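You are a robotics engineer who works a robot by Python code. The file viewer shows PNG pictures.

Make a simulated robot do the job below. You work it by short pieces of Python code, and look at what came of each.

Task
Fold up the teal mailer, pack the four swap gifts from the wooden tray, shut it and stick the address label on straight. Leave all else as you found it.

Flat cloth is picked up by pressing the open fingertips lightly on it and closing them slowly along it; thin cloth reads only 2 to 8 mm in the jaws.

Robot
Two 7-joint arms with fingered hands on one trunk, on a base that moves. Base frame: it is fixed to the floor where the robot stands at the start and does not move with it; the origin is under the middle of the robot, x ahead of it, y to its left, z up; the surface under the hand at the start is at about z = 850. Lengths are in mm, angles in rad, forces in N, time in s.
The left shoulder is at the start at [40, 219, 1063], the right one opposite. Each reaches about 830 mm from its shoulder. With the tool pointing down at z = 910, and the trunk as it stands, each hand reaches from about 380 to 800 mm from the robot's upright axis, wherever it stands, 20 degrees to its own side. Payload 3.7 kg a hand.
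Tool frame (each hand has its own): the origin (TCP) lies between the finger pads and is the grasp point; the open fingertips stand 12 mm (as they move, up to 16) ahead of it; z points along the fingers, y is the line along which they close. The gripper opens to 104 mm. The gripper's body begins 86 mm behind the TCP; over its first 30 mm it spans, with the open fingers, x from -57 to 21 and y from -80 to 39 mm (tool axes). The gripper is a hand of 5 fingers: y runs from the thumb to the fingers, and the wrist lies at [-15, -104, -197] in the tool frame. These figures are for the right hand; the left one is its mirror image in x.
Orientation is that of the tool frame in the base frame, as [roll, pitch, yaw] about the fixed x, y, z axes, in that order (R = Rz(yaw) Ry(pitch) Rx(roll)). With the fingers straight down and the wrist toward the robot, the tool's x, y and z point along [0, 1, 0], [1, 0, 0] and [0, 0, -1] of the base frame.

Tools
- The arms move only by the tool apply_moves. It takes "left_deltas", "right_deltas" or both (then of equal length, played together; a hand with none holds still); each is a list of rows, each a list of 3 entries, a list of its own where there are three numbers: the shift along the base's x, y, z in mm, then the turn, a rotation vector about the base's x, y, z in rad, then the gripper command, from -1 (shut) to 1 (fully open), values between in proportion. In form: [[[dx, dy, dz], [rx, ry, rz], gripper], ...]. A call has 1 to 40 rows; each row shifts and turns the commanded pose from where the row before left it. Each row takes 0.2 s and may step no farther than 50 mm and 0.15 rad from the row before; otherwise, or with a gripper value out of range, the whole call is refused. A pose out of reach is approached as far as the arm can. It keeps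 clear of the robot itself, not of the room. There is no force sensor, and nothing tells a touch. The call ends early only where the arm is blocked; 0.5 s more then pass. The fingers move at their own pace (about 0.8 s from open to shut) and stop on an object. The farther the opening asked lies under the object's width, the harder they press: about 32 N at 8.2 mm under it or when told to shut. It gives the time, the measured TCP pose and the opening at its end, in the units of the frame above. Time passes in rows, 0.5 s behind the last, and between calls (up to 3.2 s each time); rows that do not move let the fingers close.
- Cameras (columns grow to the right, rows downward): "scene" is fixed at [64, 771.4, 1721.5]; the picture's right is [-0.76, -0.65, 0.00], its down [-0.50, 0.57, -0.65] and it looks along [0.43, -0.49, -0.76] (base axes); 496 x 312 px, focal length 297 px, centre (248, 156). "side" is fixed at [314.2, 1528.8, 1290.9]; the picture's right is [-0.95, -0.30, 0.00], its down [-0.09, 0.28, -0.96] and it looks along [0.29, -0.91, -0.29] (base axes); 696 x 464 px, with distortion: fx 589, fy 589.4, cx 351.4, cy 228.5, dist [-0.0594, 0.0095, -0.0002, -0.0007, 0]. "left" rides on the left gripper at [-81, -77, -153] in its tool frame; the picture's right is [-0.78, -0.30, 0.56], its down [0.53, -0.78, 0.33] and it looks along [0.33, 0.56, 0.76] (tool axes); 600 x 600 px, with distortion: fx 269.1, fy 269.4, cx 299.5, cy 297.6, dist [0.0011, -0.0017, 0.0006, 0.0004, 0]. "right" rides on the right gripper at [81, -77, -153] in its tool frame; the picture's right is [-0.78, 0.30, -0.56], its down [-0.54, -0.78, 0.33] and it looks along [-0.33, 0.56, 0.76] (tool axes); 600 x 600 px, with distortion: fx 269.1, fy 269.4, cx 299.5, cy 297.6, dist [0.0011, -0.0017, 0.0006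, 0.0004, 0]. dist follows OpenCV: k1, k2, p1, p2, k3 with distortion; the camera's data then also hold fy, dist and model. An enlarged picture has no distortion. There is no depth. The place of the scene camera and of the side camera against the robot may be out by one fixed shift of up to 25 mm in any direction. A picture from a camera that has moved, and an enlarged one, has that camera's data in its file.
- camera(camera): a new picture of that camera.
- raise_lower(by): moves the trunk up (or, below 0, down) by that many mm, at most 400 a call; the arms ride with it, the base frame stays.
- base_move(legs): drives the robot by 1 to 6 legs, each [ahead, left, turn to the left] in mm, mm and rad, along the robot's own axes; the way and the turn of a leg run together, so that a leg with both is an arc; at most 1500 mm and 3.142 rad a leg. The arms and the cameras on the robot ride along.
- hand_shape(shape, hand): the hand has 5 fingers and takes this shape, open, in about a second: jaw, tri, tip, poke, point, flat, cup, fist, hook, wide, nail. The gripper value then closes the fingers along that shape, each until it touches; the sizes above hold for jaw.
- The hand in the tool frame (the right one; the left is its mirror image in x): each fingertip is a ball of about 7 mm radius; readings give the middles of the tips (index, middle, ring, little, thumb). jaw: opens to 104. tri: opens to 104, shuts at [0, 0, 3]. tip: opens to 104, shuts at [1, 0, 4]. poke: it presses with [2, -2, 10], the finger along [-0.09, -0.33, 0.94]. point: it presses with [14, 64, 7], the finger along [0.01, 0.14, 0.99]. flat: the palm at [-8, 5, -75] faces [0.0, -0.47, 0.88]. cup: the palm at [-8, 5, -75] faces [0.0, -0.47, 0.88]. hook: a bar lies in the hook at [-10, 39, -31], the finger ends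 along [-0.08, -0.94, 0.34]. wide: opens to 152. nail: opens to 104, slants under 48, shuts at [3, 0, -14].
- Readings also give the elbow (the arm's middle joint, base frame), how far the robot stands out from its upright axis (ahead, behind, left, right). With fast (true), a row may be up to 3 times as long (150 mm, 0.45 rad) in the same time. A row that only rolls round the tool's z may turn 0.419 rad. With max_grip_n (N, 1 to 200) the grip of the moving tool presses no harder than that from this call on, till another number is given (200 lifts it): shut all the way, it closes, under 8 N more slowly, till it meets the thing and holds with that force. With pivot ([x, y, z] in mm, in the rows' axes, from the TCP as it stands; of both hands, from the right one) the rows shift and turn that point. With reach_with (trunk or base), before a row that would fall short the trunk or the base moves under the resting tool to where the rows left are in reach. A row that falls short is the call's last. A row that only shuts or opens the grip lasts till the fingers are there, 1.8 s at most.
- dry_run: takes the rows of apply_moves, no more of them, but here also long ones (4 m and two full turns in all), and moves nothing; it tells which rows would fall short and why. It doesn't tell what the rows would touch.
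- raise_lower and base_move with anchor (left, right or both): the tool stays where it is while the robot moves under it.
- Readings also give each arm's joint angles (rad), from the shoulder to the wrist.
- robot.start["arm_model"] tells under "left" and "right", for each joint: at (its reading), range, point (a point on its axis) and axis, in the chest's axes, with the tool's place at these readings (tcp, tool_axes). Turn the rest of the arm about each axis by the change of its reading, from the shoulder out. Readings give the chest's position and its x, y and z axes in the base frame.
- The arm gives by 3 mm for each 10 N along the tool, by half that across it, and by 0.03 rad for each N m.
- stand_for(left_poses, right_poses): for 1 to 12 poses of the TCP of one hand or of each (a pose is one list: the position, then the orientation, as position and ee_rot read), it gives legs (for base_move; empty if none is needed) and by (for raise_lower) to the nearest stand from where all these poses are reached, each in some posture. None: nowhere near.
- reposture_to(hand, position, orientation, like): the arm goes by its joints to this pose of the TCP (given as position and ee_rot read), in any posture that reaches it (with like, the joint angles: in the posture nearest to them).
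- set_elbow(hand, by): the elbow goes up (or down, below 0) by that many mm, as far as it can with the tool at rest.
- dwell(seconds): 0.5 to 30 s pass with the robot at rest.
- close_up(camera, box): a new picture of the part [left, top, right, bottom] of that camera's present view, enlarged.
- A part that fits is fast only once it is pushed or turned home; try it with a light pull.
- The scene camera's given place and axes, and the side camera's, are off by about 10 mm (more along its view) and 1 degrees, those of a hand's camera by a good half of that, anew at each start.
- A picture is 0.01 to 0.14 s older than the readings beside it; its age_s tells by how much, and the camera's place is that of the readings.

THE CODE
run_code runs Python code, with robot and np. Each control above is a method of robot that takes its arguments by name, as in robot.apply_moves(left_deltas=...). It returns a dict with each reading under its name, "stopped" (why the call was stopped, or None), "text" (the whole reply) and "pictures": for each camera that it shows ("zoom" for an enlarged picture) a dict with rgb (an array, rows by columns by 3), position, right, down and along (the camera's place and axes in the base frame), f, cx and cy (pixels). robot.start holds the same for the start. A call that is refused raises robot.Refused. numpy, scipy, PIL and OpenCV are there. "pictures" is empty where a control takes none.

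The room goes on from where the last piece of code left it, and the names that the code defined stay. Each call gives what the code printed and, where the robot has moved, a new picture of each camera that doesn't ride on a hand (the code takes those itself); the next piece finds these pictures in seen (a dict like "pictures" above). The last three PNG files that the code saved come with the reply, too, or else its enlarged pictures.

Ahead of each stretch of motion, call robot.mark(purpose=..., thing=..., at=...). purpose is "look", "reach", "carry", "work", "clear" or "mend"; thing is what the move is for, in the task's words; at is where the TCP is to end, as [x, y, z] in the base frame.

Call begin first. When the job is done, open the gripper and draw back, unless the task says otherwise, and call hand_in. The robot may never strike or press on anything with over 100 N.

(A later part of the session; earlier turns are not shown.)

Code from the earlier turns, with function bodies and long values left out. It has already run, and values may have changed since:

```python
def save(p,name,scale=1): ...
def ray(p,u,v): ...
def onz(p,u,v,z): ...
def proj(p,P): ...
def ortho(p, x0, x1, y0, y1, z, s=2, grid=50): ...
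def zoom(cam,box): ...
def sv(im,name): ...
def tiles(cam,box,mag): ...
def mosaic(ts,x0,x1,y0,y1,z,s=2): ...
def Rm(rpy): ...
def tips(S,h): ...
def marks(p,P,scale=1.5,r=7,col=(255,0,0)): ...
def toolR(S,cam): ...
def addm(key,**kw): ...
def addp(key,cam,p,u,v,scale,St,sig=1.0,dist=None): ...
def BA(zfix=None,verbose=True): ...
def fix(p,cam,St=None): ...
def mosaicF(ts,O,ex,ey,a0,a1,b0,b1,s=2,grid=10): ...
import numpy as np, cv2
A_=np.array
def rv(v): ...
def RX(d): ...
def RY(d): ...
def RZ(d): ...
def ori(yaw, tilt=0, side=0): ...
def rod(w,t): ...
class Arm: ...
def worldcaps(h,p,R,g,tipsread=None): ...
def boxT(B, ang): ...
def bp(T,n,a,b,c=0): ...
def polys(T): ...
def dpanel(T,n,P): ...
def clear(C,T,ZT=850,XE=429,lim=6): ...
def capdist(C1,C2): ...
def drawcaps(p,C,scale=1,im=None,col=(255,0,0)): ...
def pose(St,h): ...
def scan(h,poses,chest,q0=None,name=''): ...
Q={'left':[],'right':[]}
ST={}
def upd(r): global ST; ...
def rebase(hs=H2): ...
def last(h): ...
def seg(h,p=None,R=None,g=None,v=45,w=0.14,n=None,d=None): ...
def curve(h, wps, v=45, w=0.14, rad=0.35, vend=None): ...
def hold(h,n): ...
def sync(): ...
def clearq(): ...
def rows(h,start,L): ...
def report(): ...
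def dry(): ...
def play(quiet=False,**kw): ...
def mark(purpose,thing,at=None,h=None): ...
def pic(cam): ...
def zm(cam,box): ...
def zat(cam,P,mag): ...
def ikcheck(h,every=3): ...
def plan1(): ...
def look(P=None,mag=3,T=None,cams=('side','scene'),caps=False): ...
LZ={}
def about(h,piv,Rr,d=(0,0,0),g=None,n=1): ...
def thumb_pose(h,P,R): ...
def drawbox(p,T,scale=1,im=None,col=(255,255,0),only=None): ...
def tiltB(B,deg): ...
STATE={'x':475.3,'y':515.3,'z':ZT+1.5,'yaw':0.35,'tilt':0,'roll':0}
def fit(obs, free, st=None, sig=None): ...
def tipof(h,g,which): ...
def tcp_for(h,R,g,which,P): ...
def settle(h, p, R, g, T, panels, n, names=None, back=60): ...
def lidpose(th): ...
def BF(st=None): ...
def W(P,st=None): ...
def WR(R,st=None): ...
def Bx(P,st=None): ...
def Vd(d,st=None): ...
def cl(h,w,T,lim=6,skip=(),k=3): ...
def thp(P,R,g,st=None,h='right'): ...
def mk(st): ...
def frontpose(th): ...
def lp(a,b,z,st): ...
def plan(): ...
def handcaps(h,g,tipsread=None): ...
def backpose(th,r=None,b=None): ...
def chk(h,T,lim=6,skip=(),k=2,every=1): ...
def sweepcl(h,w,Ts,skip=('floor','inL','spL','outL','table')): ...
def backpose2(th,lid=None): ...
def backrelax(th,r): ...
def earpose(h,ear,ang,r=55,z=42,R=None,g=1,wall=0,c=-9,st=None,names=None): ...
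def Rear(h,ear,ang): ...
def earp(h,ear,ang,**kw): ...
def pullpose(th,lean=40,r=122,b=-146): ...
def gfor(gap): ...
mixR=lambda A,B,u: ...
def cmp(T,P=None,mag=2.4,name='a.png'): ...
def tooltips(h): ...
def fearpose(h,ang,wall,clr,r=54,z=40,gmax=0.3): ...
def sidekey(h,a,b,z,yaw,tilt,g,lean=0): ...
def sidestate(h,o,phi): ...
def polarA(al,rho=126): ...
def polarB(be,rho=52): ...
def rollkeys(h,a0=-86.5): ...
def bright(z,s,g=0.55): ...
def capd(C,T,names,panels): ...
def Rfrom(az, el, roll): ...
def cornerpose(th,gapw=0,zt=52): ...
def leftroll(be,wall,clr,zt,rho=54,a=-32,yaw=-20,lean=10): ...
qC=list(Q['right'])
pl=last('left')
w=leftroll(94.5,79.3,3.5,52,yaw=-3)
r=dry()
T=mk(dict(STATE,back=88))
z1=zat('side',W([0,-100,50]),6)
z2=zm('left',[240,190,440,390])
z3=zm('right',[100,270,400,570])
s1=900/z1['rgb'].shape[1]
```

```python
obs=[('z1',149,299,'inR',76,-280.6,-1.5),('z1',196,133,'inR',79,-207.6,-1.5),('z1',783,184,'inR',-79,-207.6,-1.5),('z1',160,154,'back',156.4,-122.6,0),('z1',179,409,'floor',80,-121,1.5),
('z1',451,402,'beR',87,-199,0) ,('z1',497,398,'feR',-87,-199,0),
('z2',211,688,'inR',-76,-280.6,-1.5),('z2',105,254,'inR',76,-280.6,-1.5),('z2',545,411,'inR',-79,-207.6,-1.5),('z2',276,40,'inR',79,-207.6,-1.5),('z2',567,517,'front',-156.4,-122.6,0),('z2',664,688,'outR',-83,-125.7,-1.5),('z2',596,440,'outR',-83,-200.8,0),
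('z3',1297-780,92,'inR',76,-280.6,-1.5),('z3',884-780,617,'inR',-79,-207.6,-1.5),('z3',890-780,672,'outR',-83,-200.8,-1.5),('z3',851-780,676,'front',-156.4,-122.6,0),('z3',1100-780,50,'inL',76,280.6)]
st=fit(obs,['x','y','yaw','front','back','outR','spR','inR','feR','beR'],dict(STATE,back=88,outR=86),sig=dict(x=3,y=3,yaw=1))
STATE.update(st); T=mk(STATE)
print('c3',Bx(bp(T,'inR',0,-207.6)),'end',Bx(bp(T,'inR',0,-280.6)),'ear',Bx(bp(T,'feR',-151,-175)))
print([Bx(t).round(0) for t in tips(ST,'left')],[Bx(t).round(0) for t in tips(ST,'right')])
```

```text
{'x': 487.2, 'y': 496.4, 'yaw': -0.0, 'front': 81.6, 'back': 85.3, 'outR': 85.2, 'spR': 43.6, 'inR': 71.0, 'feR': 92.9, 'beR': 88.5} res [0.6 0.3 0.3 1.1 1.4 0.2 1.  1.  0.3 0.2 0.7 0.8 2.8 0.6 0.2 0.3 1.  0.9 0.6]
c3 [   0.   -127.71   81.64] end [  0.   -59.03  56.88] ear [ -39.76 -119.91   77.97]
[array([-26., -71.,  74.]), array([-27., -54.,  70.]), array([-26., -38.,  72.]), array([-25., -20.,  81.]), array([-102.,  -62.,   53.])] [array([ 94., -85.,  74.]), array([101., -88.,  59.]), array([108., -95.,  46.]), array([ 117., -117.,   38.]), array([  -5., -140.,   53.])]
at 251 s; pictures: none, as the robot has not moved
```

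```python
STATE.update(x=488,y=495.7,yaw=0.2,back=87)
clearq()
seg('right',d=[-1.5,4,0],n=2)
for be,wall,zt,rho in [(99,84,52,52),(106,87,51,51),(115,88,50,50),(126,88,47,50)]:
    w=leftroll(be,wall,0,zt,rho=rho,a=-27,yaw=-6,lean=np.interp(be,[100,140],[10,15])); Q['left'].append((w[0]+[0,1,0],w[1],w[2])); print(w[0].round(0),round(w[2],2))
r=dry()
if 'every row' in r['text']:
    mark('work','mailer, right side wall',h='left')
    play()
T=mk(dict(STATE,back=88,front=88,outR=90,spR=60,inR=80,feR=90,beR=90))
print([Bx(t).round(0) for t in tips(ST,'left')],tooltips('left'))
print([Bx(t).round(0) for t in tips(ST,'right')],tooltips('right'))
def shots(T=None):
    z1=zat('side',W([0,-100,50]),6); z2=zm('left',[240,190,440,390]); z3=zm('right',[100,270,400,570])
    s1=900/z1['rgb'].shape[1]; LZ['z1']=(z1,s1); LZ['z2']=(z2,1.3); LZ['z3']=(z3,1.3)
    f=lambda z,s: bright(z,s,0.6) if T is None else drawbox(z,T,s,bright(z,s,0.6))
    sv(f(z1,s1),'a.png'); sv(np.hstack([f(z2,1.3),f(z3,1.3)]),'b.png')
shots()
```

```text
[427. 435. 912.] 0.1
[428. 432. 908.] 0.03
[429. 429. 904.] -0.0
[429. 424. 899.] -0.01
4 rows: every row is in reach
left fingertips at the last pose, as now bent (base frame): [[465.0, 413.0, 896.0], [467.0, 430.0, 892.0], [470.0, 446.0, 893.0], [474.0, 464.0, 901.0], [391.0, 427.0, 897.0]]
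right fingertips at the last pose, as now bent (base frame): [[582.0, 417.0, 922.0], [586.0, 413.0, 906.0], [593.0, 406.0, 893.0], [602.0, 384.0, 884.0], [482.0, 364.0, 903.0]]
l at [429.4 424.6 898.2] off [-0.  -0.1 -0.3] [0.2 0.3 0. ] w 36.7 q [ 1.31  0.19 -1.22  1.97  0.79 -1.7   1.5 ] elb [344.0, 769.9, 989.7]
r at [534.6 383.5 910.4] off [ 1.8 -5.4  0.5] [ 0.4 -0.2 -0. ] w 93.9 q [ 1.02  0.85 -1.03  1.37 -0.65  0.91  3.  ] elb [242.8, 63.4, 952.8]
t 254.5 stopped None chest [4.2, 501.9, 1061.6]
[array([-38., -79.,  46.]), array([-33., -64.,  43.]), array([-34., -47.,  42.]), array([-30., -29.,  50.]), array([-80., -70.,  47.])] [[-5.0, 22.0, 4.0], [11.0, 25.0, 3.0], [27.0, 22.0, -0.0], [43.0, 24.0, -11.0], [-1.0, -21.0, 2.0]]
[array([ 96., -84.,  75.]), array([100., -87.,  57.]), array([107., -94.,  44.]), array([ 115., -116.,   36.]), array([  -5., -134.,   52.])] [[7.0, 58.0, 1.0], [-11.0, 58.0, 4.0], [-27.0, 60.0, 0.0], [-42.0, 57.0, -19.0], [-0.0, -56.0, 3.0]]
at 255 s; pictures: scene, side, a.png, b.png
```

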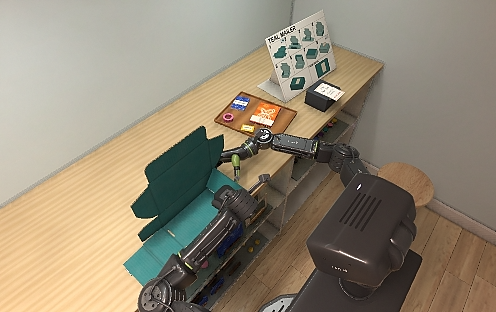

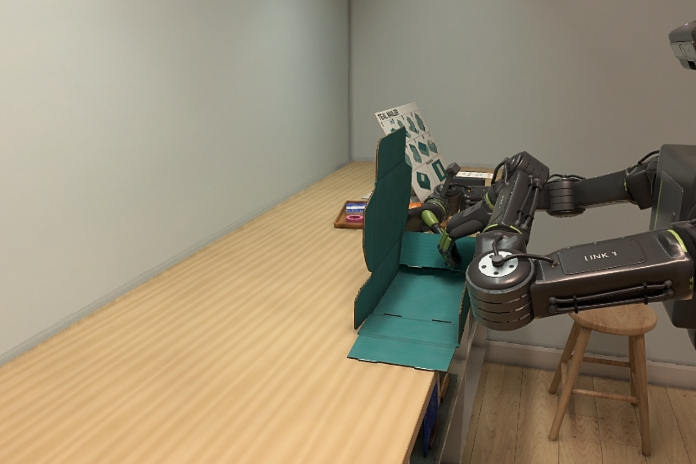

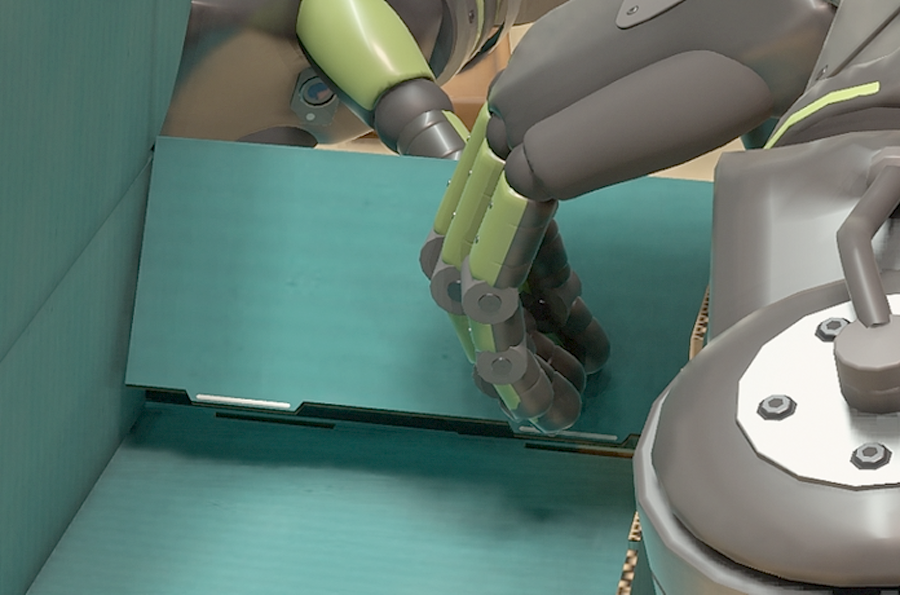

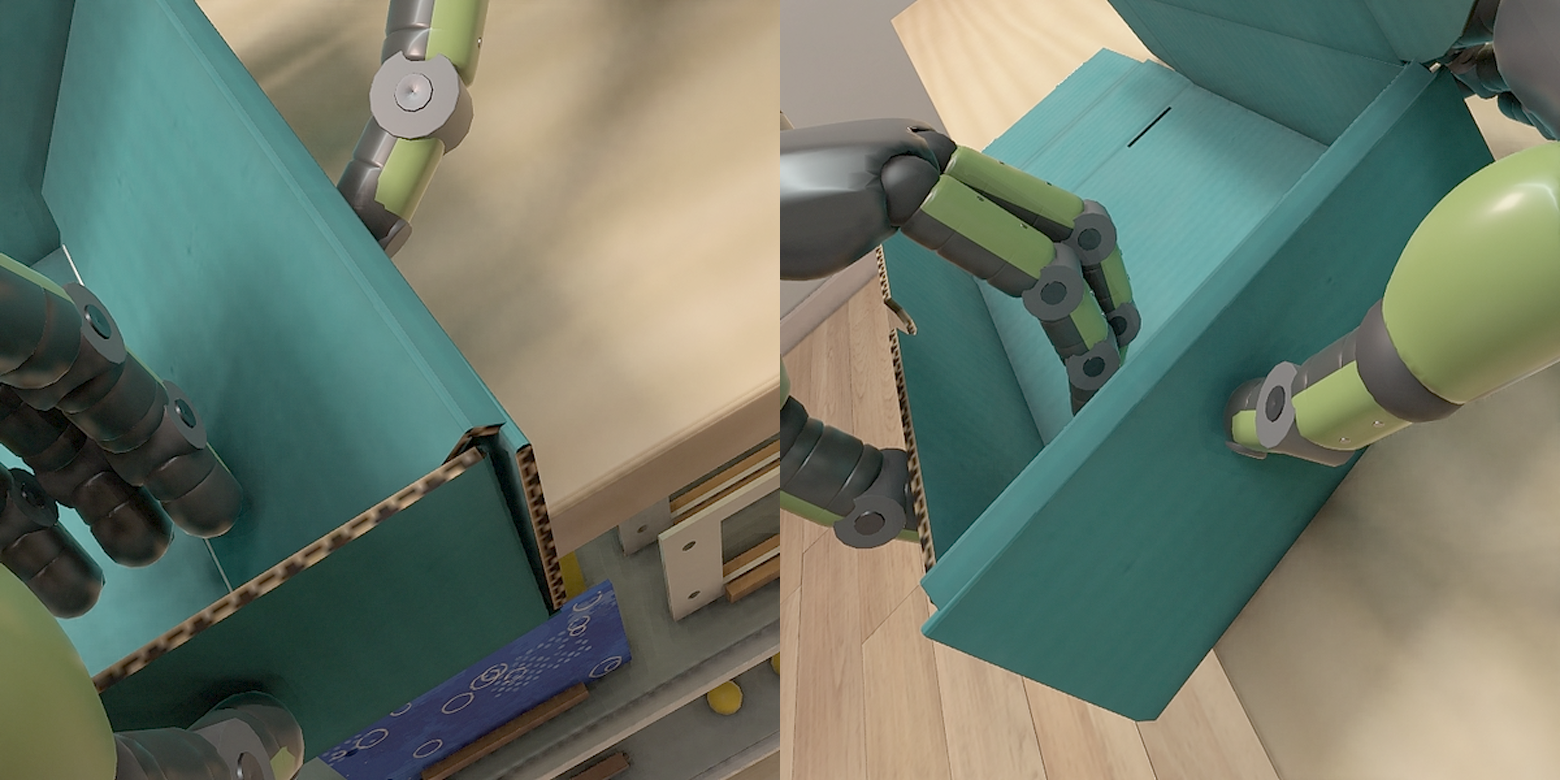

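```python
obs=[('z1',125,383,'inR',76,-280.6,-1.5),('z1',157,137,'inR',79,-207.6,-1.5),('z1',216,413,'floor',60,-121.5,1.5),('z1',526,446,'floor',-26.5,-121.5,1.5),('z1',298,403,'inR',28,-280.6,-1.5),
('z2',42,194,'inR',76,-280.6,-1.5),('z2',472,427,'inR',-79,-207.6,-1.5),('z2',484,449,'front',-156.4,-122.6,0),('z2',566,610,'outR',-83,-125.7,-1.5),('z2',525,450,'outR',-83,-200.8,0),
('z3',1410-780,61,'inR',79,-207.6,-1.5),('z3',921-780,580,'inR',-79,-207.6,-1.5),('z3',923-780,634,'outR',-83,-200.8,-1.5),('z3',1103-780,48,'inL',76,280.6)]
st=fit(obs,['x','y','yaw','front','outR','spR','inR'],dict(STATE,x=495,back=90,front=90,outR=88,spR=55,inR=85,feR=90,beR=90),sig=dict(x=6,y=3,yaw=1))
STATE.update(st); T=mk(STATE)
print('c3',Bx(bp(T,'inR',0,-207.6)),'end',Bx(bp(T,'inR',0,-280.6)))
print([Bx(t).round(0) for t in tips(ST,'left')],[Bx(t).round(0) for t in tips(ST,'right')])
cmp(T,W([0,0,90]),2.2,'a.png')
```

```text
{'x': 493.8, 'y': 495.4, 'yaw': 0.9, 'front': 91.3, 'outR': 89.1, 'spR': 41.6, 'inR': 100.0} res [0.6 0.5 0.4 1.  1.2 0.2 2.1 1.1 0.9 1.2 2.7 1.1 2.9 1.9]
c3 [   0.   -122.43   81.74] end [  0.   -76.24  25.21]
[array([-45., -78.,  46.]), array([-39., -63.,  43.]), array([-41., -46.,  42.]), array([-37., -28.,  50.]), array([-87., -68.,  47.])] [array([ 89., -85.,  75.]), array([ 93., -87.,  57.]), array([100., -95.,  44.]), array([ 108., -117.,   36.]), array([ -12., -134.,   52.])]
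at 257 s; pictures: a.png
```

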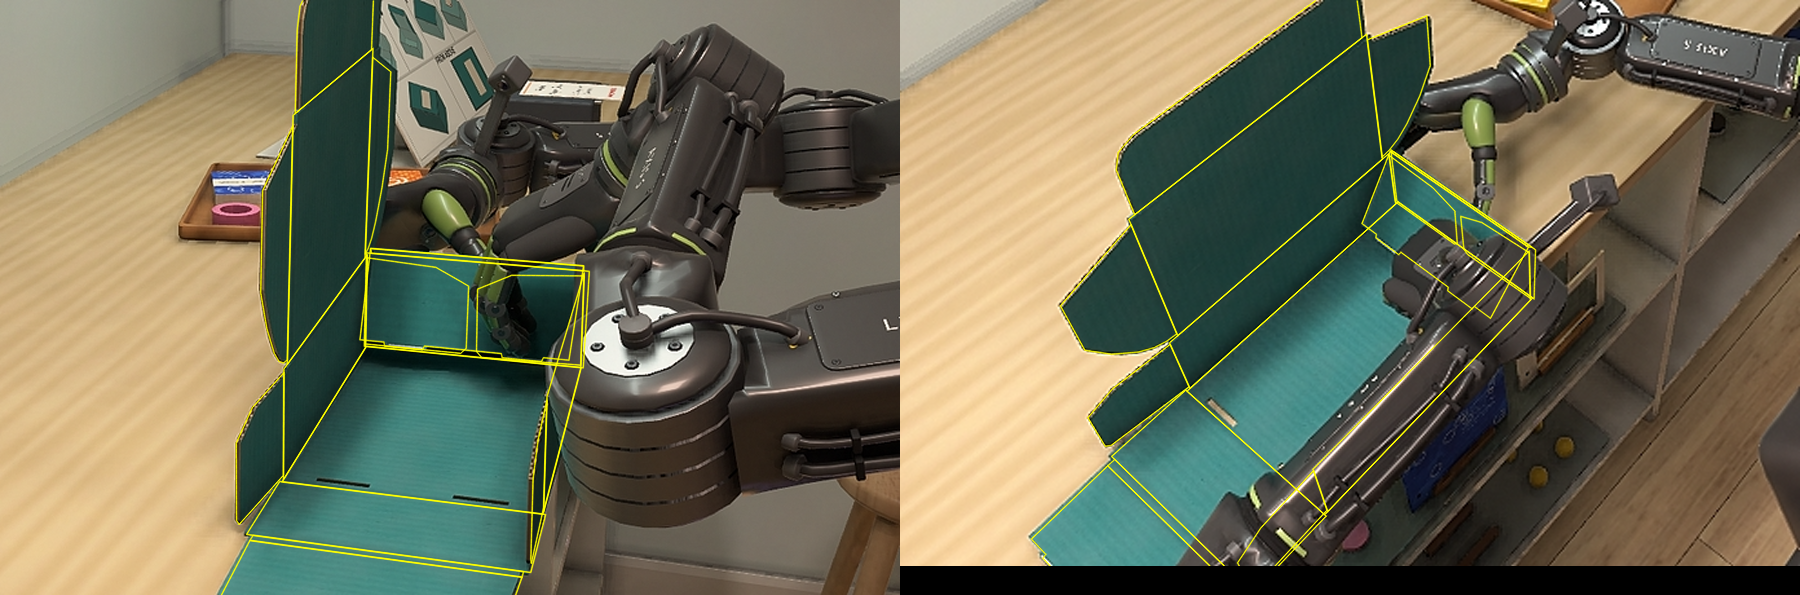

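```python
clearq()
p,R,g=last('left'); I0=A_([-45,-78,46.])
for b,z in [(-86,38),(-95,32),(-103,28),(-109,26.5)]:
    Q['left'].append((p+Vd(A_([-45,b,z])-I0),R,g))
seg('right',d=[1.5,0,0],n=2)
r=dry()
if 'every row' in r['text']:
    mark('work','mailer, right side wall',h='left')
    play(max_grip_n=8)
print([Bx(t).round(0) for t in tips(ST,'left')],tooltips('left'))
print([Bx(t).round(0) for t in tips(ST,'right')],tooltips('right'))
shots()
```

```text
4 rows: every row is in reach
left fingertips at the last pose, as now bent (base frame): [[451.0, 384.0, 878.0], [454.0, 400.0, 873.0], [451.0, 417.0, 873.0], [455.0, 435.0, 881.0], [404.0, 394.0, 877.0]]
right fingertips at the last pose, as now bent (base frame): [[577.0, 414.0, 921.0], [588.0, 413.0, 906.0], [595.0, 406.0, 893.0], [603.0, 384.0, 884.0], [483.0, 363.0, 903.0]]
l at [429.6 393.4 880.6] off [-0.3 -0.3  1.6] [0.2 0.2 0.1] w 33.2 q [ 1.3   0.11 -1.28  1.88  0.74 -1.67  1.53] elb [346.8, 742.1, 981.1]
r at [536.1 384.7 910.8] off [ 1.8 -4.2  0.9] [ 0.5 -0.1 -0. ] w 90.3 q [ 1.05  0.85 -1.08  1.37 -0.61  0.9   2.98] elb [244.9, 61.8, 959.3]
t 260.0 stopped None chest [3.9, 502.0, 1061.2]
[array([ -44., -110.,   28.]), array([-41., -94.,  24.]), array([-44., -77.,  25.]), array([-40., -58.,  33.]), array([-93., -97.,  28.])] [[-6.0, 22.0, 4.0], [11.0, 24.0, 4.0], [27.0, 19.0, -1.0], [44.0, 21.0, -12.0], [1.0, -28.0, 3.0]]
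[array([ 83., -84.,  72.]), array([ 95., -86.,  57.]), array([102., -93.,  44.]), array([ 110., -115.,   37.]), array([ -11., -134.,   53.])] [[6.0, 51.0, 5.0], [-11.0, 58.0, 4.0], [-27.0, 60.0, 0.0], [-42.0, 57.0, -19.0], [0.0, -57.0, 1.0]]
at 260 s; pictures: scene, side, a.png, b.png
```

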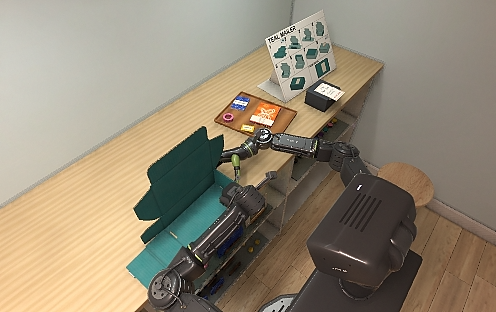

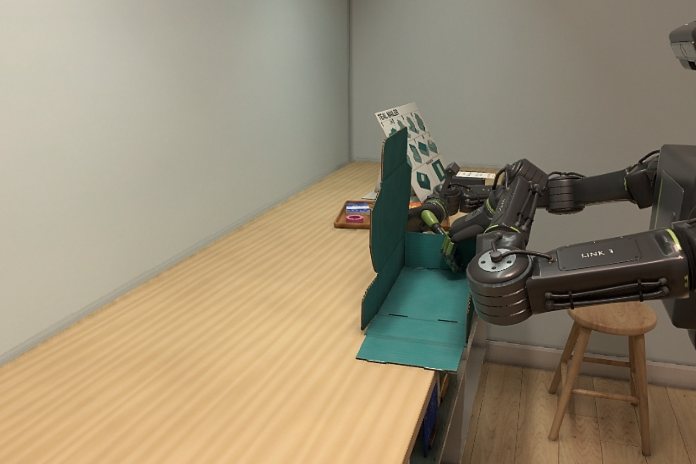

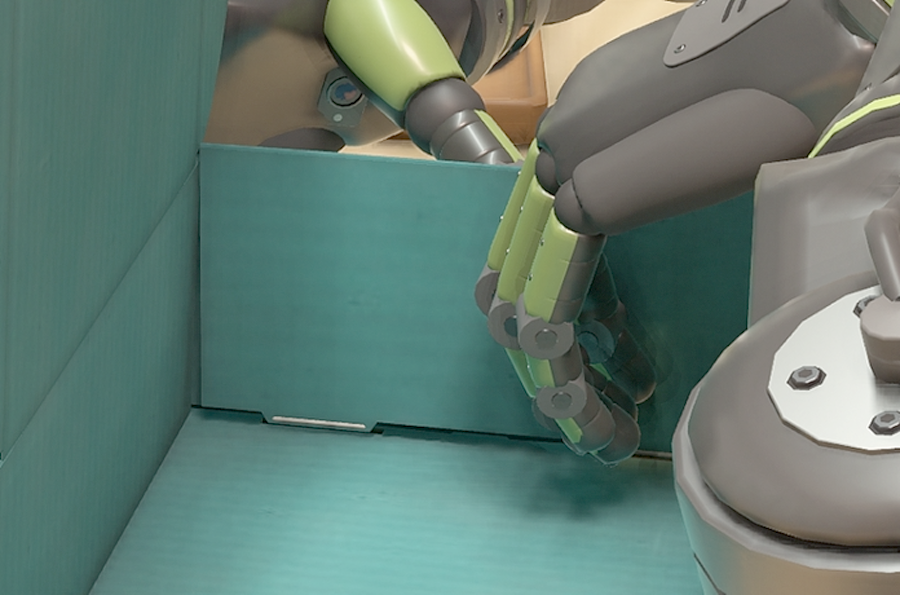

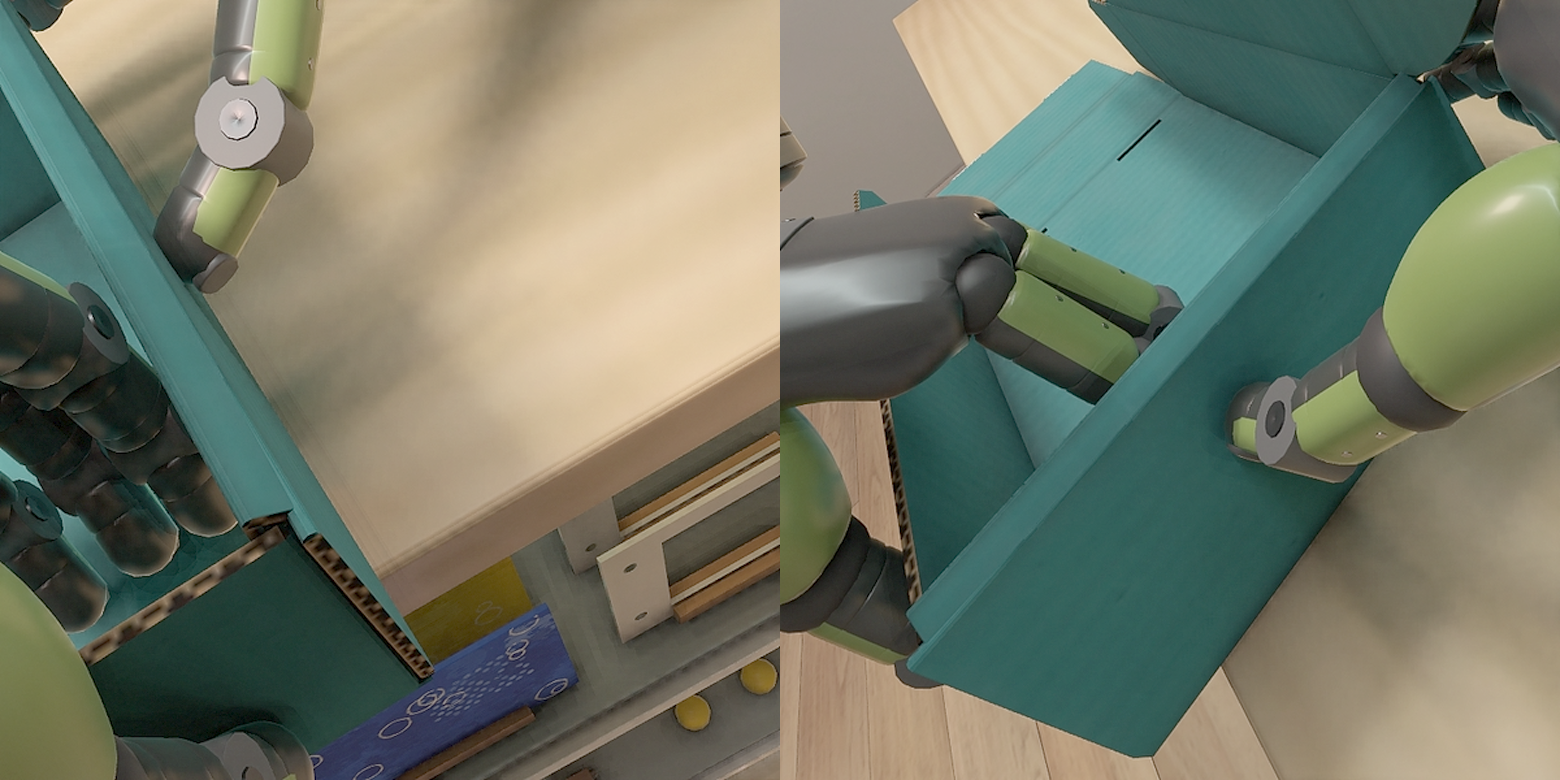

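```python
obs=[('z1',202,405,'inR',76,-280.6,-1.5),('z1',200,146,'inR',79,-207.6,-1.5),('z1',262,411,'inR',58,-280.6,-1.5),('z1',375,423,'inR',28,-280.6,-1.5),
('z2',283,529,'front',-156.4,-122.6,0),('z2',434,672,'outR',-83,-125.7,-1.5),('z2',313,540,'outR',-83,-200.8,0),
('z3',905-780,662,'outR',-83,-200.8,-1.5),('z3',1094-780,60,'inL',76,280.6),('z3',1137-780,72,'outL',83,200.8)]
z=zat('side',W([0,250,0]),4); s=900/z['rgb'].shape[1]; LZ['z4']=(z,s)
z5=zm('side',[398,258,440,286]); 
sv(np.hstack([bright(z,s,0.8)[:590],bright(z5,900/z5['rgb'].shape[1],0.6)[:590]]),'a.png')
```

```text
at 262 s; pictures: a.png
```

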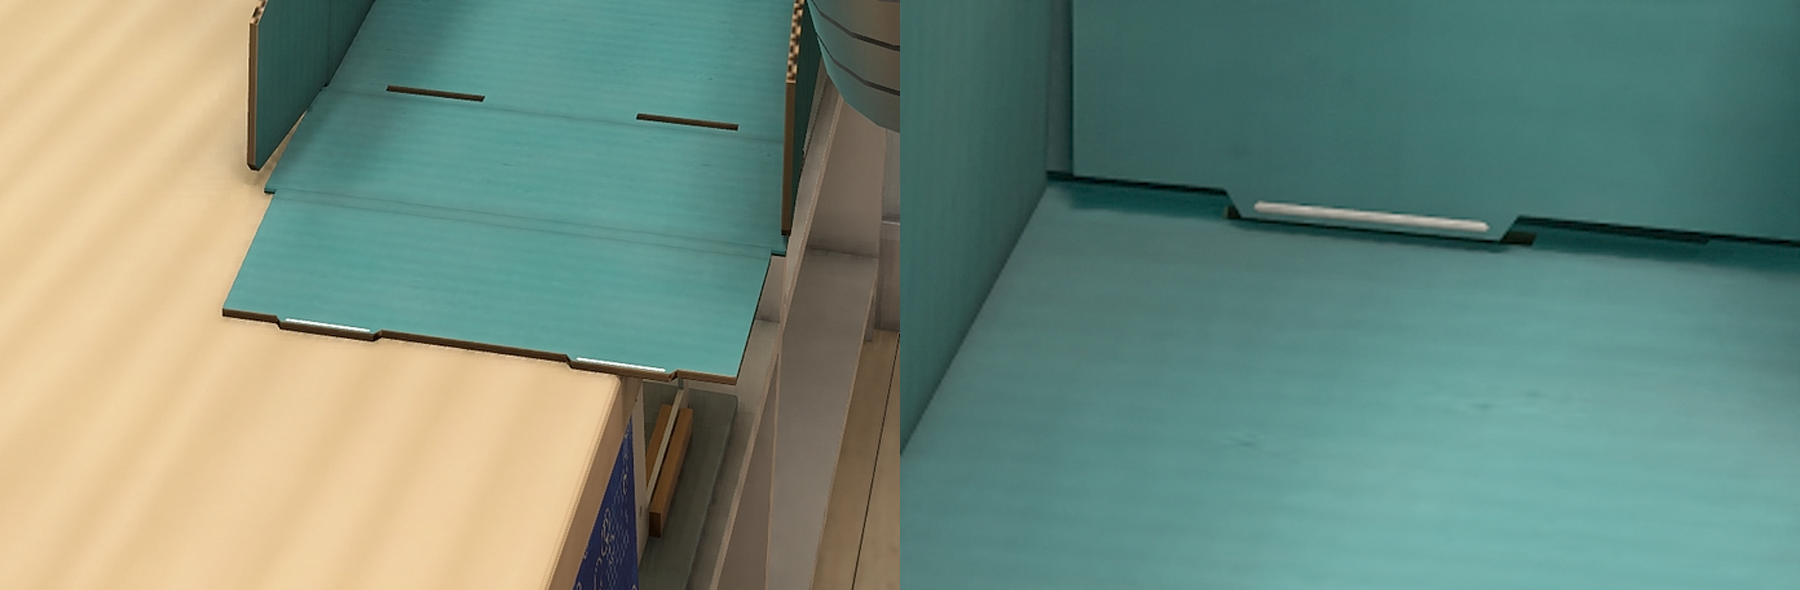

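```python
obs2=obs+[('z4',223,309,'inL',76,280.6),('z4',736,378,'inL',-76,280.6),('z4',265,188,'outL',83,200.8),('z4',387,88,'floor',60,117,1.5),('z4',738,127,'floor',-60,121.5,1.5)]
st=fit(obs2,['x','y','yaw','front','outR','spR','inR'],dict(STATE,yaw=3,back=90,front=90,outR=90,spR=62,inR=116,feR=90,beR=90),sig=dict(x=6,y=3,yaw=3))
STATE.update(st); T=mk(STATE)
print('c3',Bx(bp(T,'inR',0,-207.6)),'end',Bx(bp(T,'inR',0,-280.6)))
print([Bx(t).round(1) for t in tips(ST,'left')],[Bx(t).round(1) for t in tips(ST,'right')])
p,R,g=last('left'); print(Bx(p+R@tipof('left',g,'index')),g)
def leftpush(b,z,a=-14,lean=12):
    R=WR(ori(-8,-2,-lean)); best=None
    g=gfor((a+91.5)/np.cos(np.radians(8)))
    return tcp_for('left',R,g,'index',W([a,b,z])),R,g
for b,z in [(-113,24),(-116,12)]:
    w=leftpush(b,z); print(w[0].round(0),round(w[2],2),[Bx(w[0]+w[1]@tipof('left',w[2],n)).round(0).tolist() for n in ['index','middle','ring','thumb']],cl('left',w,T,10,k=8))
```

```text
{'x': 486.2, 'y': 494.1, 'yaw': 2.0, 'front': 90.7, 'outR': 90.8, 'spR': 44.0, 'inR': 130.4} res [0.5 0.2 0.9 0.5 0.2 1.1 1.1 1.4 1.2 0.8 0.5 0.2 0.5 0.9 1.7]
c3 [  -0.   -119.84   81.42] end [  -0.   -113.71    8.68]
[array([ -39. , -108.4,   28.3]), array([-35.3, -92.1,  24.4]), array([-38. , -75.3,  25.2]), array([-33.2, -56.5,  32.5]), array([-87.4, -94.2,  28.1])] [array([ 88.8, -84.8,  72. ]), array([100.4, -87.1,  57.5]), array([107.3, -94.3,  44.4]), array([ 115.1, -116.5,   36.5]), array([  -6.3, -132.7,   53.5])]
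[ -28.35 -109.38   27.11] -0.00989824328025585
[438. 391. 877.] 0.23 [[-14.0, -113.0, 24.0], [-12.0, -97.0, 20.0], [-8.0, -80.0, 20.0], [-91.0, -96.0, 26.0]] [(-7.0, 'index', 'inR'), (-4.0, 'indexD', 'inR'), (0.5, 'thumb', 'front'), (0.6, 'index', 'feR'), (1.9, 'indexP', 'inR'), (2.2, 'indexD', 'feR'), (2.5, 'thumbD', 'front'), (3.3, 'thumbB', 'front')]
[438. 388. 865.] 0.23 [[-14.0, -116.0, 12.0], [-12.0, -100.0, 8.0], [-8.0, -83.0, 8.0], [-91.0, -99.0, 14.0]] [(-8.0, 'indexD', 'inR'), (-7.5, 'index', 'inR'), (-6.1, 'thumbB', 'front'), (-2.6, 'middle', 'floor'), (-2.4, 'index', 'feR'), (-2.2, 'ring', 'floor'), (-2.1, 'indexP', 'inR'), (-0.8, 'indexD', 'feR')]
at 262 s; pictures: none, as the robot has not moved
```

```python
STATE.update(y=495.0,spR=48,inR=128,outR=90.3,front=90.3); T=mk(STATE)
Rk=WR(ori(0,0,-11)); pk=tcp_for('left',Rk,-1,'index',W([-72.5,-111.5,27]))
clearq(); seg('left',pk+[0,0,0],Rk,-1,n=4)
print([Bx(pk+Rk@tipof('left',-1,n)).round(0).tolist() for n in ['index','middle','ring','thumb']]); chk('left',T,6,k=5)
def toppose(h,a,z,b=-122.3,tilt=-4):
    return sidekey(h,a,b,z,90,tilt,1,3)
wT=toppose('right',-2,96)
p,R,g=last('right')
curve('right',[(p+[12,-8,0],R,1),(p+[24,-70,0],R,1),(p+[12,-112,3],mixR(R,wT[1],0.1),1),(wT[0]+[26,-62,-6],mixR(R,wT[1],0.55),1),(wT[0]+[4,-30,22],mixR(R,wT[1],0.95),1),(wT[0]+[0,0,6],wT[1],1)],v=42,w=0.145,vend=18)
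chk('right',T,16,k=3)
print([round(capdist(worldcaps('right',*w),worldcaps('left',*last('left')))[0]) for w in Q['right']])
qL,qR=list(Q['left']),list(Q['right'])
r=dry()
```

```text
[[-72.0, -111.0, 27.0], [-72.0, -95.0, 24.0], [-71.0, -78.0, 25.0], [-87.0, -105.0, 27.0]]
0 [425. 392. 879.] -0.26 zmin 865 [(-2.2, 'index', 'inR'), (0.4, 'indexD', 'inR'), (1.4, 'thumb', 'front'), (3.6, 'index', 'feR'), (5.2, 'indexD', 'feR')]
1 [420. 391. 879.] -0.5 zmin 865 [(-2.3, 'index', 'inR'), (0.1, 'indexD', 'inR'), (0.1, 'thumb', 'front'), (3.6, 'index', 'feR'), (5.0, 'indexD', 'feR')]
2 [415. 389. 879.] -0.75 zmin 866 [(-2.8, 'index', 'inR'), (-1.3, 'thumb', 'front'), (-0.5, 'indexD', 'inR'), (3.0, 'index', 'feR'), (4.3, 'indexP', 'inR')]
3 [410. 387. 879.] -1.0 zmin 866 [(-3.8, 'index', 'inR'), (-2.8, 'thumb', 'front'), (-1.4, 'indexD', 'inR'), (-0.2, 'index', 'front'), (-0.2, 'middle', 'front')]
0 [551. 356. 910.] 1.0 zmin 877 []
1 [556. 316. 910.] 1.0 zmin 878 []
2 [548. 284. 913.] 1.0 zmin 887 []
3 [542. 273. 919.] 1.0 zmin 898 []
4 [537. 268. 925.] 1.0 zmin 904 []
5 [533. 263. 932.] 1.0 zmin 910 []
6 [528. 259. 938.] 1.0 zmin 917 []
7 [524. 257. 945.] 1.0 zmin 924 []
8 [519. 259. 951.] 1.0 zmin 932 [(15.5, 'middleD', 'flR')]
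9 [514. 265. 957.] 1.0 zmin 940 [(7.1, 'ringD', 'flR'), (8.2, 'ringP', 'flR'), (10.8, 'ring', 'flR')]
10 [509. 272. 963.] 1.0 zmin 949 [(1.4, 'littleD', 'flR'), (2.2, 'little', 'flR'), (4.9, 'ringP', 'flR')]
11 [505. 279. 969.] 1.0 zmin 957 [(2.3, 'littleP', 'flR'), (3.2, 'littleD', 'flR'), (6.4, 'little', 'flR')]
12 [499. 295. 969.] 1.0 zmin 954 [(3.6, 'littleM', 'flR'), (9.1, 'littleP', 'flR'), (13.9, 'littleD', 'flR')]
13 [497. 314. 958.] 1.0 zmin 942 [(8.8, 'littleM', 'flR'), (10.4, 'middle', 'spR'), (11.6, 'middle', 'inR')]
[69, 102, 132, 145, 144, 136, 127, 118, 106, 94, 81, 68, 52, 40]
14 rows: every row is in reach
left fingertips at the last pose, as now bent (base frame): [[433.0, 380.0, 878.0], [434.0, 397.0, 874.0], [429.0, 413.0, 875.0], [430.0, 431.0, 884.0], [383.0, 386.0, 877.0]]
right fingertips at the last pose, as now bent (base frame): [[488.0, 363.0, 950.0], [505.0, 371.0, 950.0], [521.0, 373.0, 953.0], [538.0, 372.0, 971.0], [498.0, 255.0, 961.0]]
at 264 s; pictures: scene, side
```

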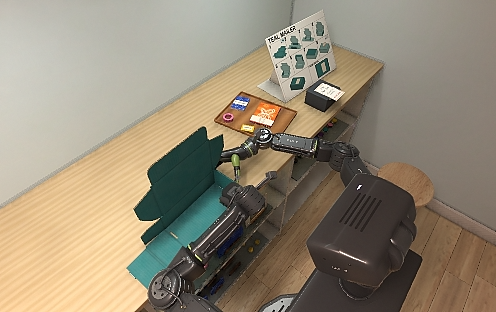

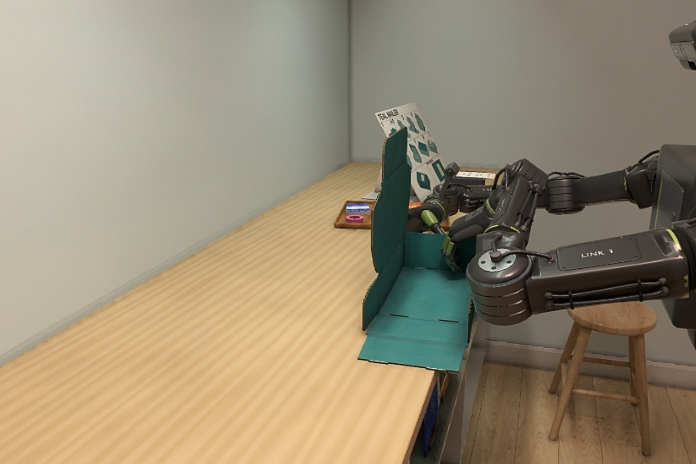

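```python
STATE.update(yaw=2.6,x=484.9); T=mk(STATE)
Rk=WR(ori(0,0,-11)); pk=tcp_for('left',Rk,-1,'index',W([-73,-111,27]))
clearq(); seg('left',pk,Rk,-1,n=4); hold('left',1)
mark('work','mailer, front wall and right inner wall (hold)',h='left')
play(max_grip_n=18)
print([Bx(t).round(0) for t in tips(ST,'left')],tooltips('left'))
print([Bx(t).round(0) for t in tips(ST,'right')],tooltips('right'))
def fitshots():
    z=zat('side',W([0,250,0]),4); s=800/z['rgb'].shape[1]; LZ['z4']=(z,s)
    z1=zat('side',W([20,-110,40]),6); s1=800/z1['rgb'].shape[1]; LZ['z1']=(z1,s1)
    T=mk(STATE); sv(np.hstack([drawbox(z,T,s,bright(z,s,0.8))[:525],drawbox(z1,T,s1,bright(z1,s1,0.6))[:525]]),'a.png')
    z2=zm('left',[240,190,440,390]); z3=zm('right',[100,270,400,570]); LZ['z2']=(z2,1.3); LZ['z3']=(z3,1.3)
    sv(np.hstack([drawbox(z2,T,1.3,bright(z2,1.3,0.6)),drawbox(z3,T,1.3,bright(z3,1.3,0.6))]),'b.png')
fitshots()
```

```text
l at [408.6 387.1 879.3] off [-1.1 -0.   0. ] [ 0.2 -0.   0.1] w 13.3 q [ 1.39  0.03 -1.39  1.9   0.76 -1.78  1.78] elb [356.1, 716.0, 1008.4]
r at [535.1 385.1 912.1] off [ 0.8 -3.8  2.2] [0.4 0.  0.2] w 90.7 q [ 1.05  0.85 -1.08  1.36 -0.61  0.9   2.98] elb [246.6, 61.4, 961.5]
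t 265.9 stopped None chest [3.1, 501.3, 1063.0]
[array([ -73., -111.,   28.]), array([-72., -94.,  26.]), array([-69., -78.,  25.]), array([-67., -60.,  34.]), array([ -86., -104.,   30.])] [[-6.0, 9.0, 3.0], [11.0, 9.0, 2.0], [27.0, 12.0, -1.0], [43.0, 14.0, -12.0], [0.0, -5.0, 0.0]]
[array([ 87., -86.,  72.]), array([100., -88.,  59.]), array([107., -96.,  46.]), array([ 114., -118.,   38.]), array([  -6., -133.,   56.])] [[5.0, 49.0, 6.0], [-11.0, 58.0, 4.0], [-27.0, 60.0, 0.0], [-42.0, 57.0, -19.0], [2.0, -56.0, 1.0]]
at 267 s; pictures: scene, side, a.png, b.png
```

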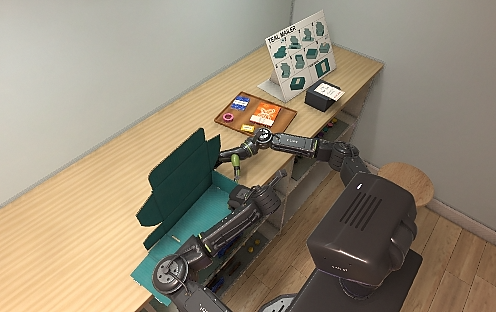

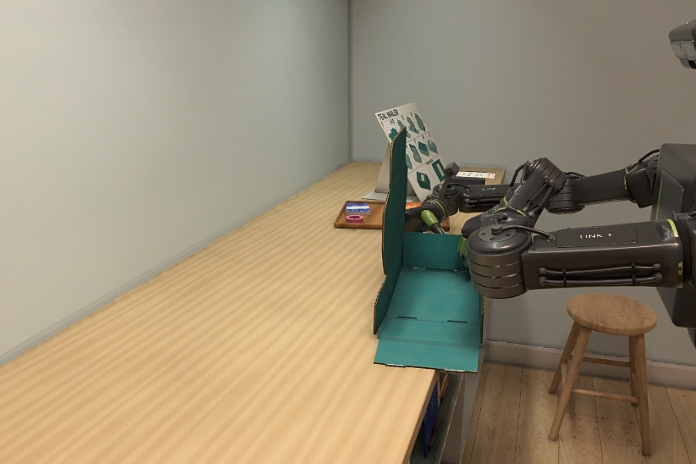

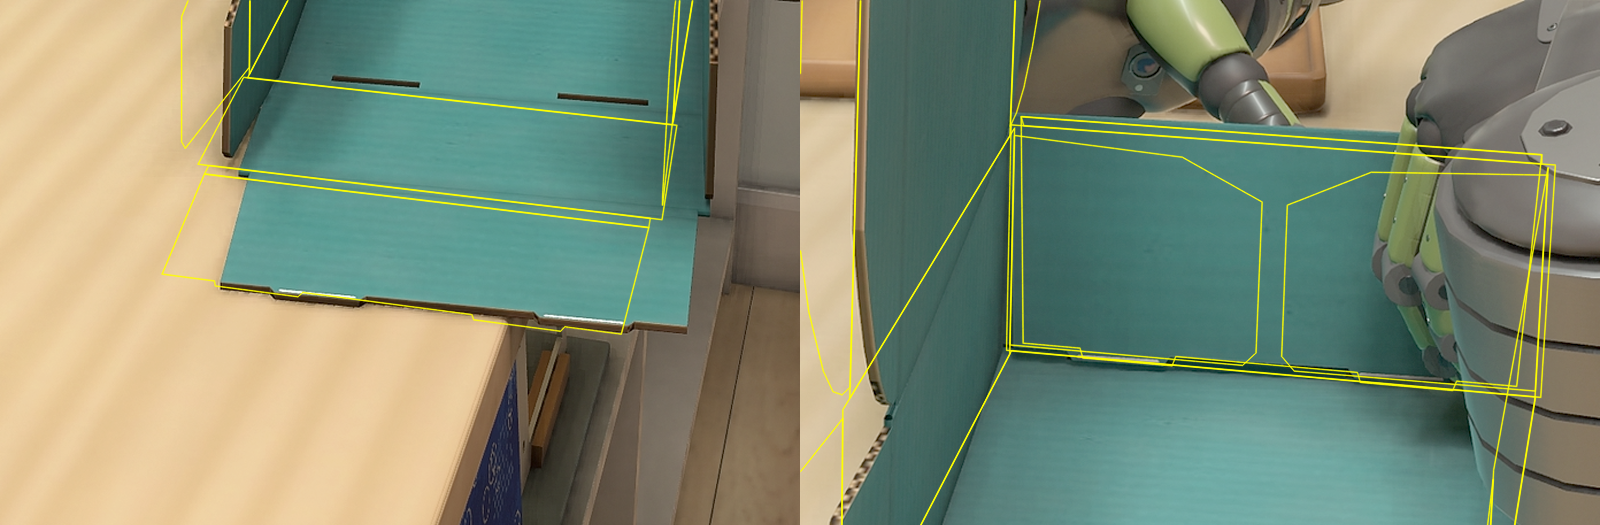

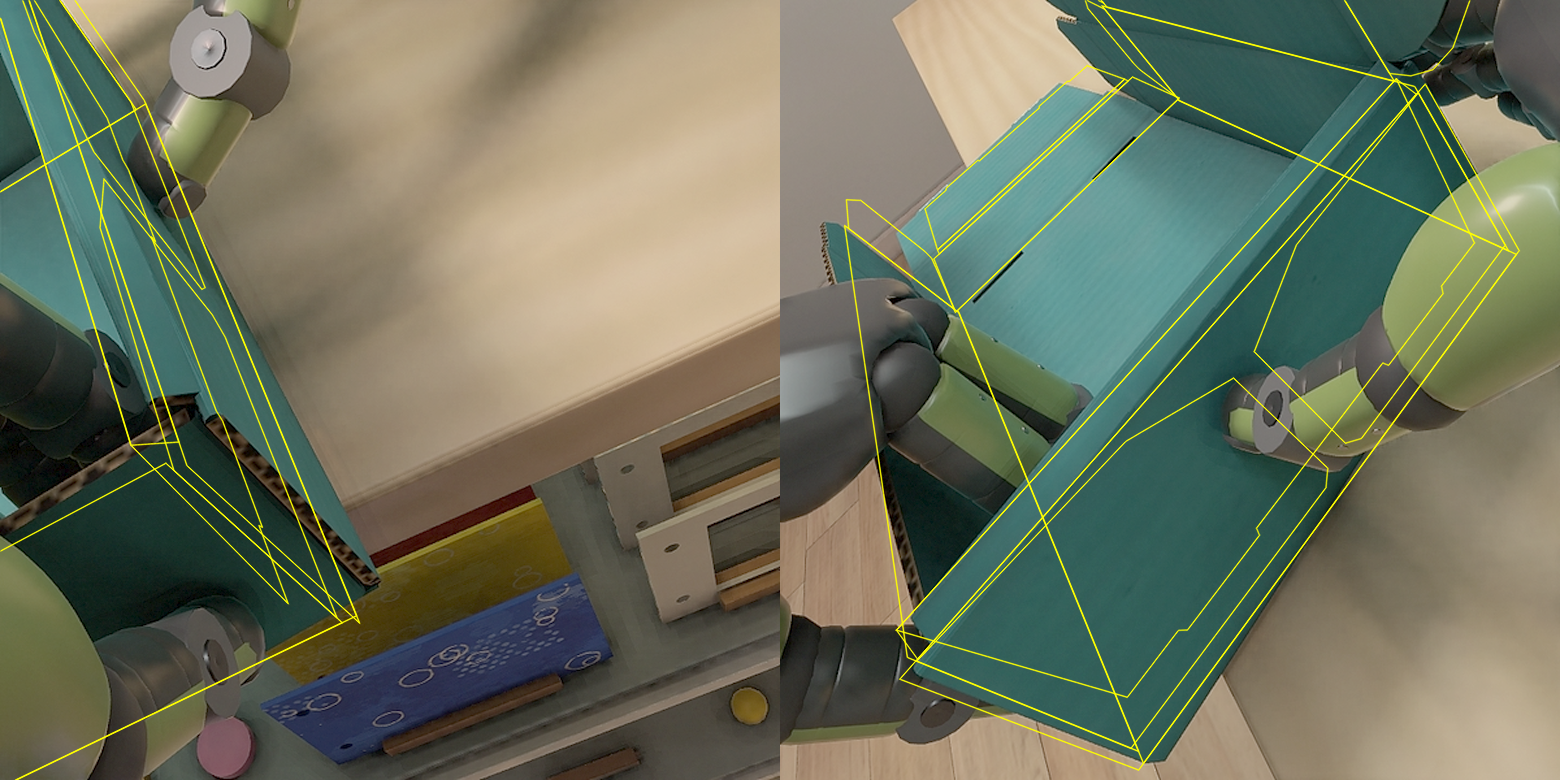

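```python
obs=[('z4',220,283,'inL',76,280.6),('z4',687,326,'inL',-76,280.6),('z4',239,174,'outL',83,200.8),('z4',332,76,'floor',60,117,1.5),('z4',648,104,'floor',-60,121.5,1.5),('z4',709,213,'outL',-83,200.8),
('z1',1016-800,116,'inR',79,-207.6,-1.5),('z1',1010-800,352,'inR',76,-280.6,-1.5),('z1',1172-800,365,'inR',28,-280.6,-1.5),
('z2',192,411,'front',-156.4,-122.6,0),('z2',381,578,'outR',-83,-125.7,-1.5),('z2',214,420,'outR',-83,-200.8,0),('z2',146,403,'inR',-79,-207.6,-1.5),('z3',912-780,668,'outR',-83,-200.8,-1.5),('z3',1064-780,85,'inL',76,280.6)]
st=fit(obs,['x','y','yaw','front','outR','spR','inR'],dict(STATE,yaw=6),sig=dict(x=6,y=3,yaw=3))
STATE.update(st); T=mk(STATE)
print('c3',Bx(bp(T,'inR',0,-207.6)),'end',Bx(bp(T,'inR',0,-280.6)))
print([Bx(t).round(1) for t in tips(ST,'left')],[Bx(t).round(1) for t in tips(ST,'right')])
fitshots()
z5=zm('side',[402,258,462,298]); sv(bright(z5,1200/z5['rgb'].shape[1],0.6),'c.png')
```

```text
{'x': 480.8, 'y': 493.7, 'yaw': 6.1, 'front': 92.0, 'outR': 91.0, 'spR': 37.2, 'inR': 130.1} res [0.6 0.9 1.6 0.4 1.2 0.5 2.3 0.7 2.9 0.2 2.4 1.1 0.8 3.9 2.8]
c3 [   0.   -120.18   81.93] end [   0.   -105.31   10.46]
[array([ -74.8, -105.1,   28.3]), array([-73.2, -88.4,  26.1]), array([-69.1, -72.6,  25.2]), array([-66.4, -54.7,  33.7]), array([-87.7, -98. ,  29.7])] [array([ 85.7, -90.6,  71.8]), array([ 98.4, -93.4,  58.6]), array([ 104.8, -101. ,   45.5]), array([ 111.1, -123.7,   37.7]), array([ -10. , -131.7,   56.4])]
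at 270 s; pictures: a.png, b.png, c.png
```

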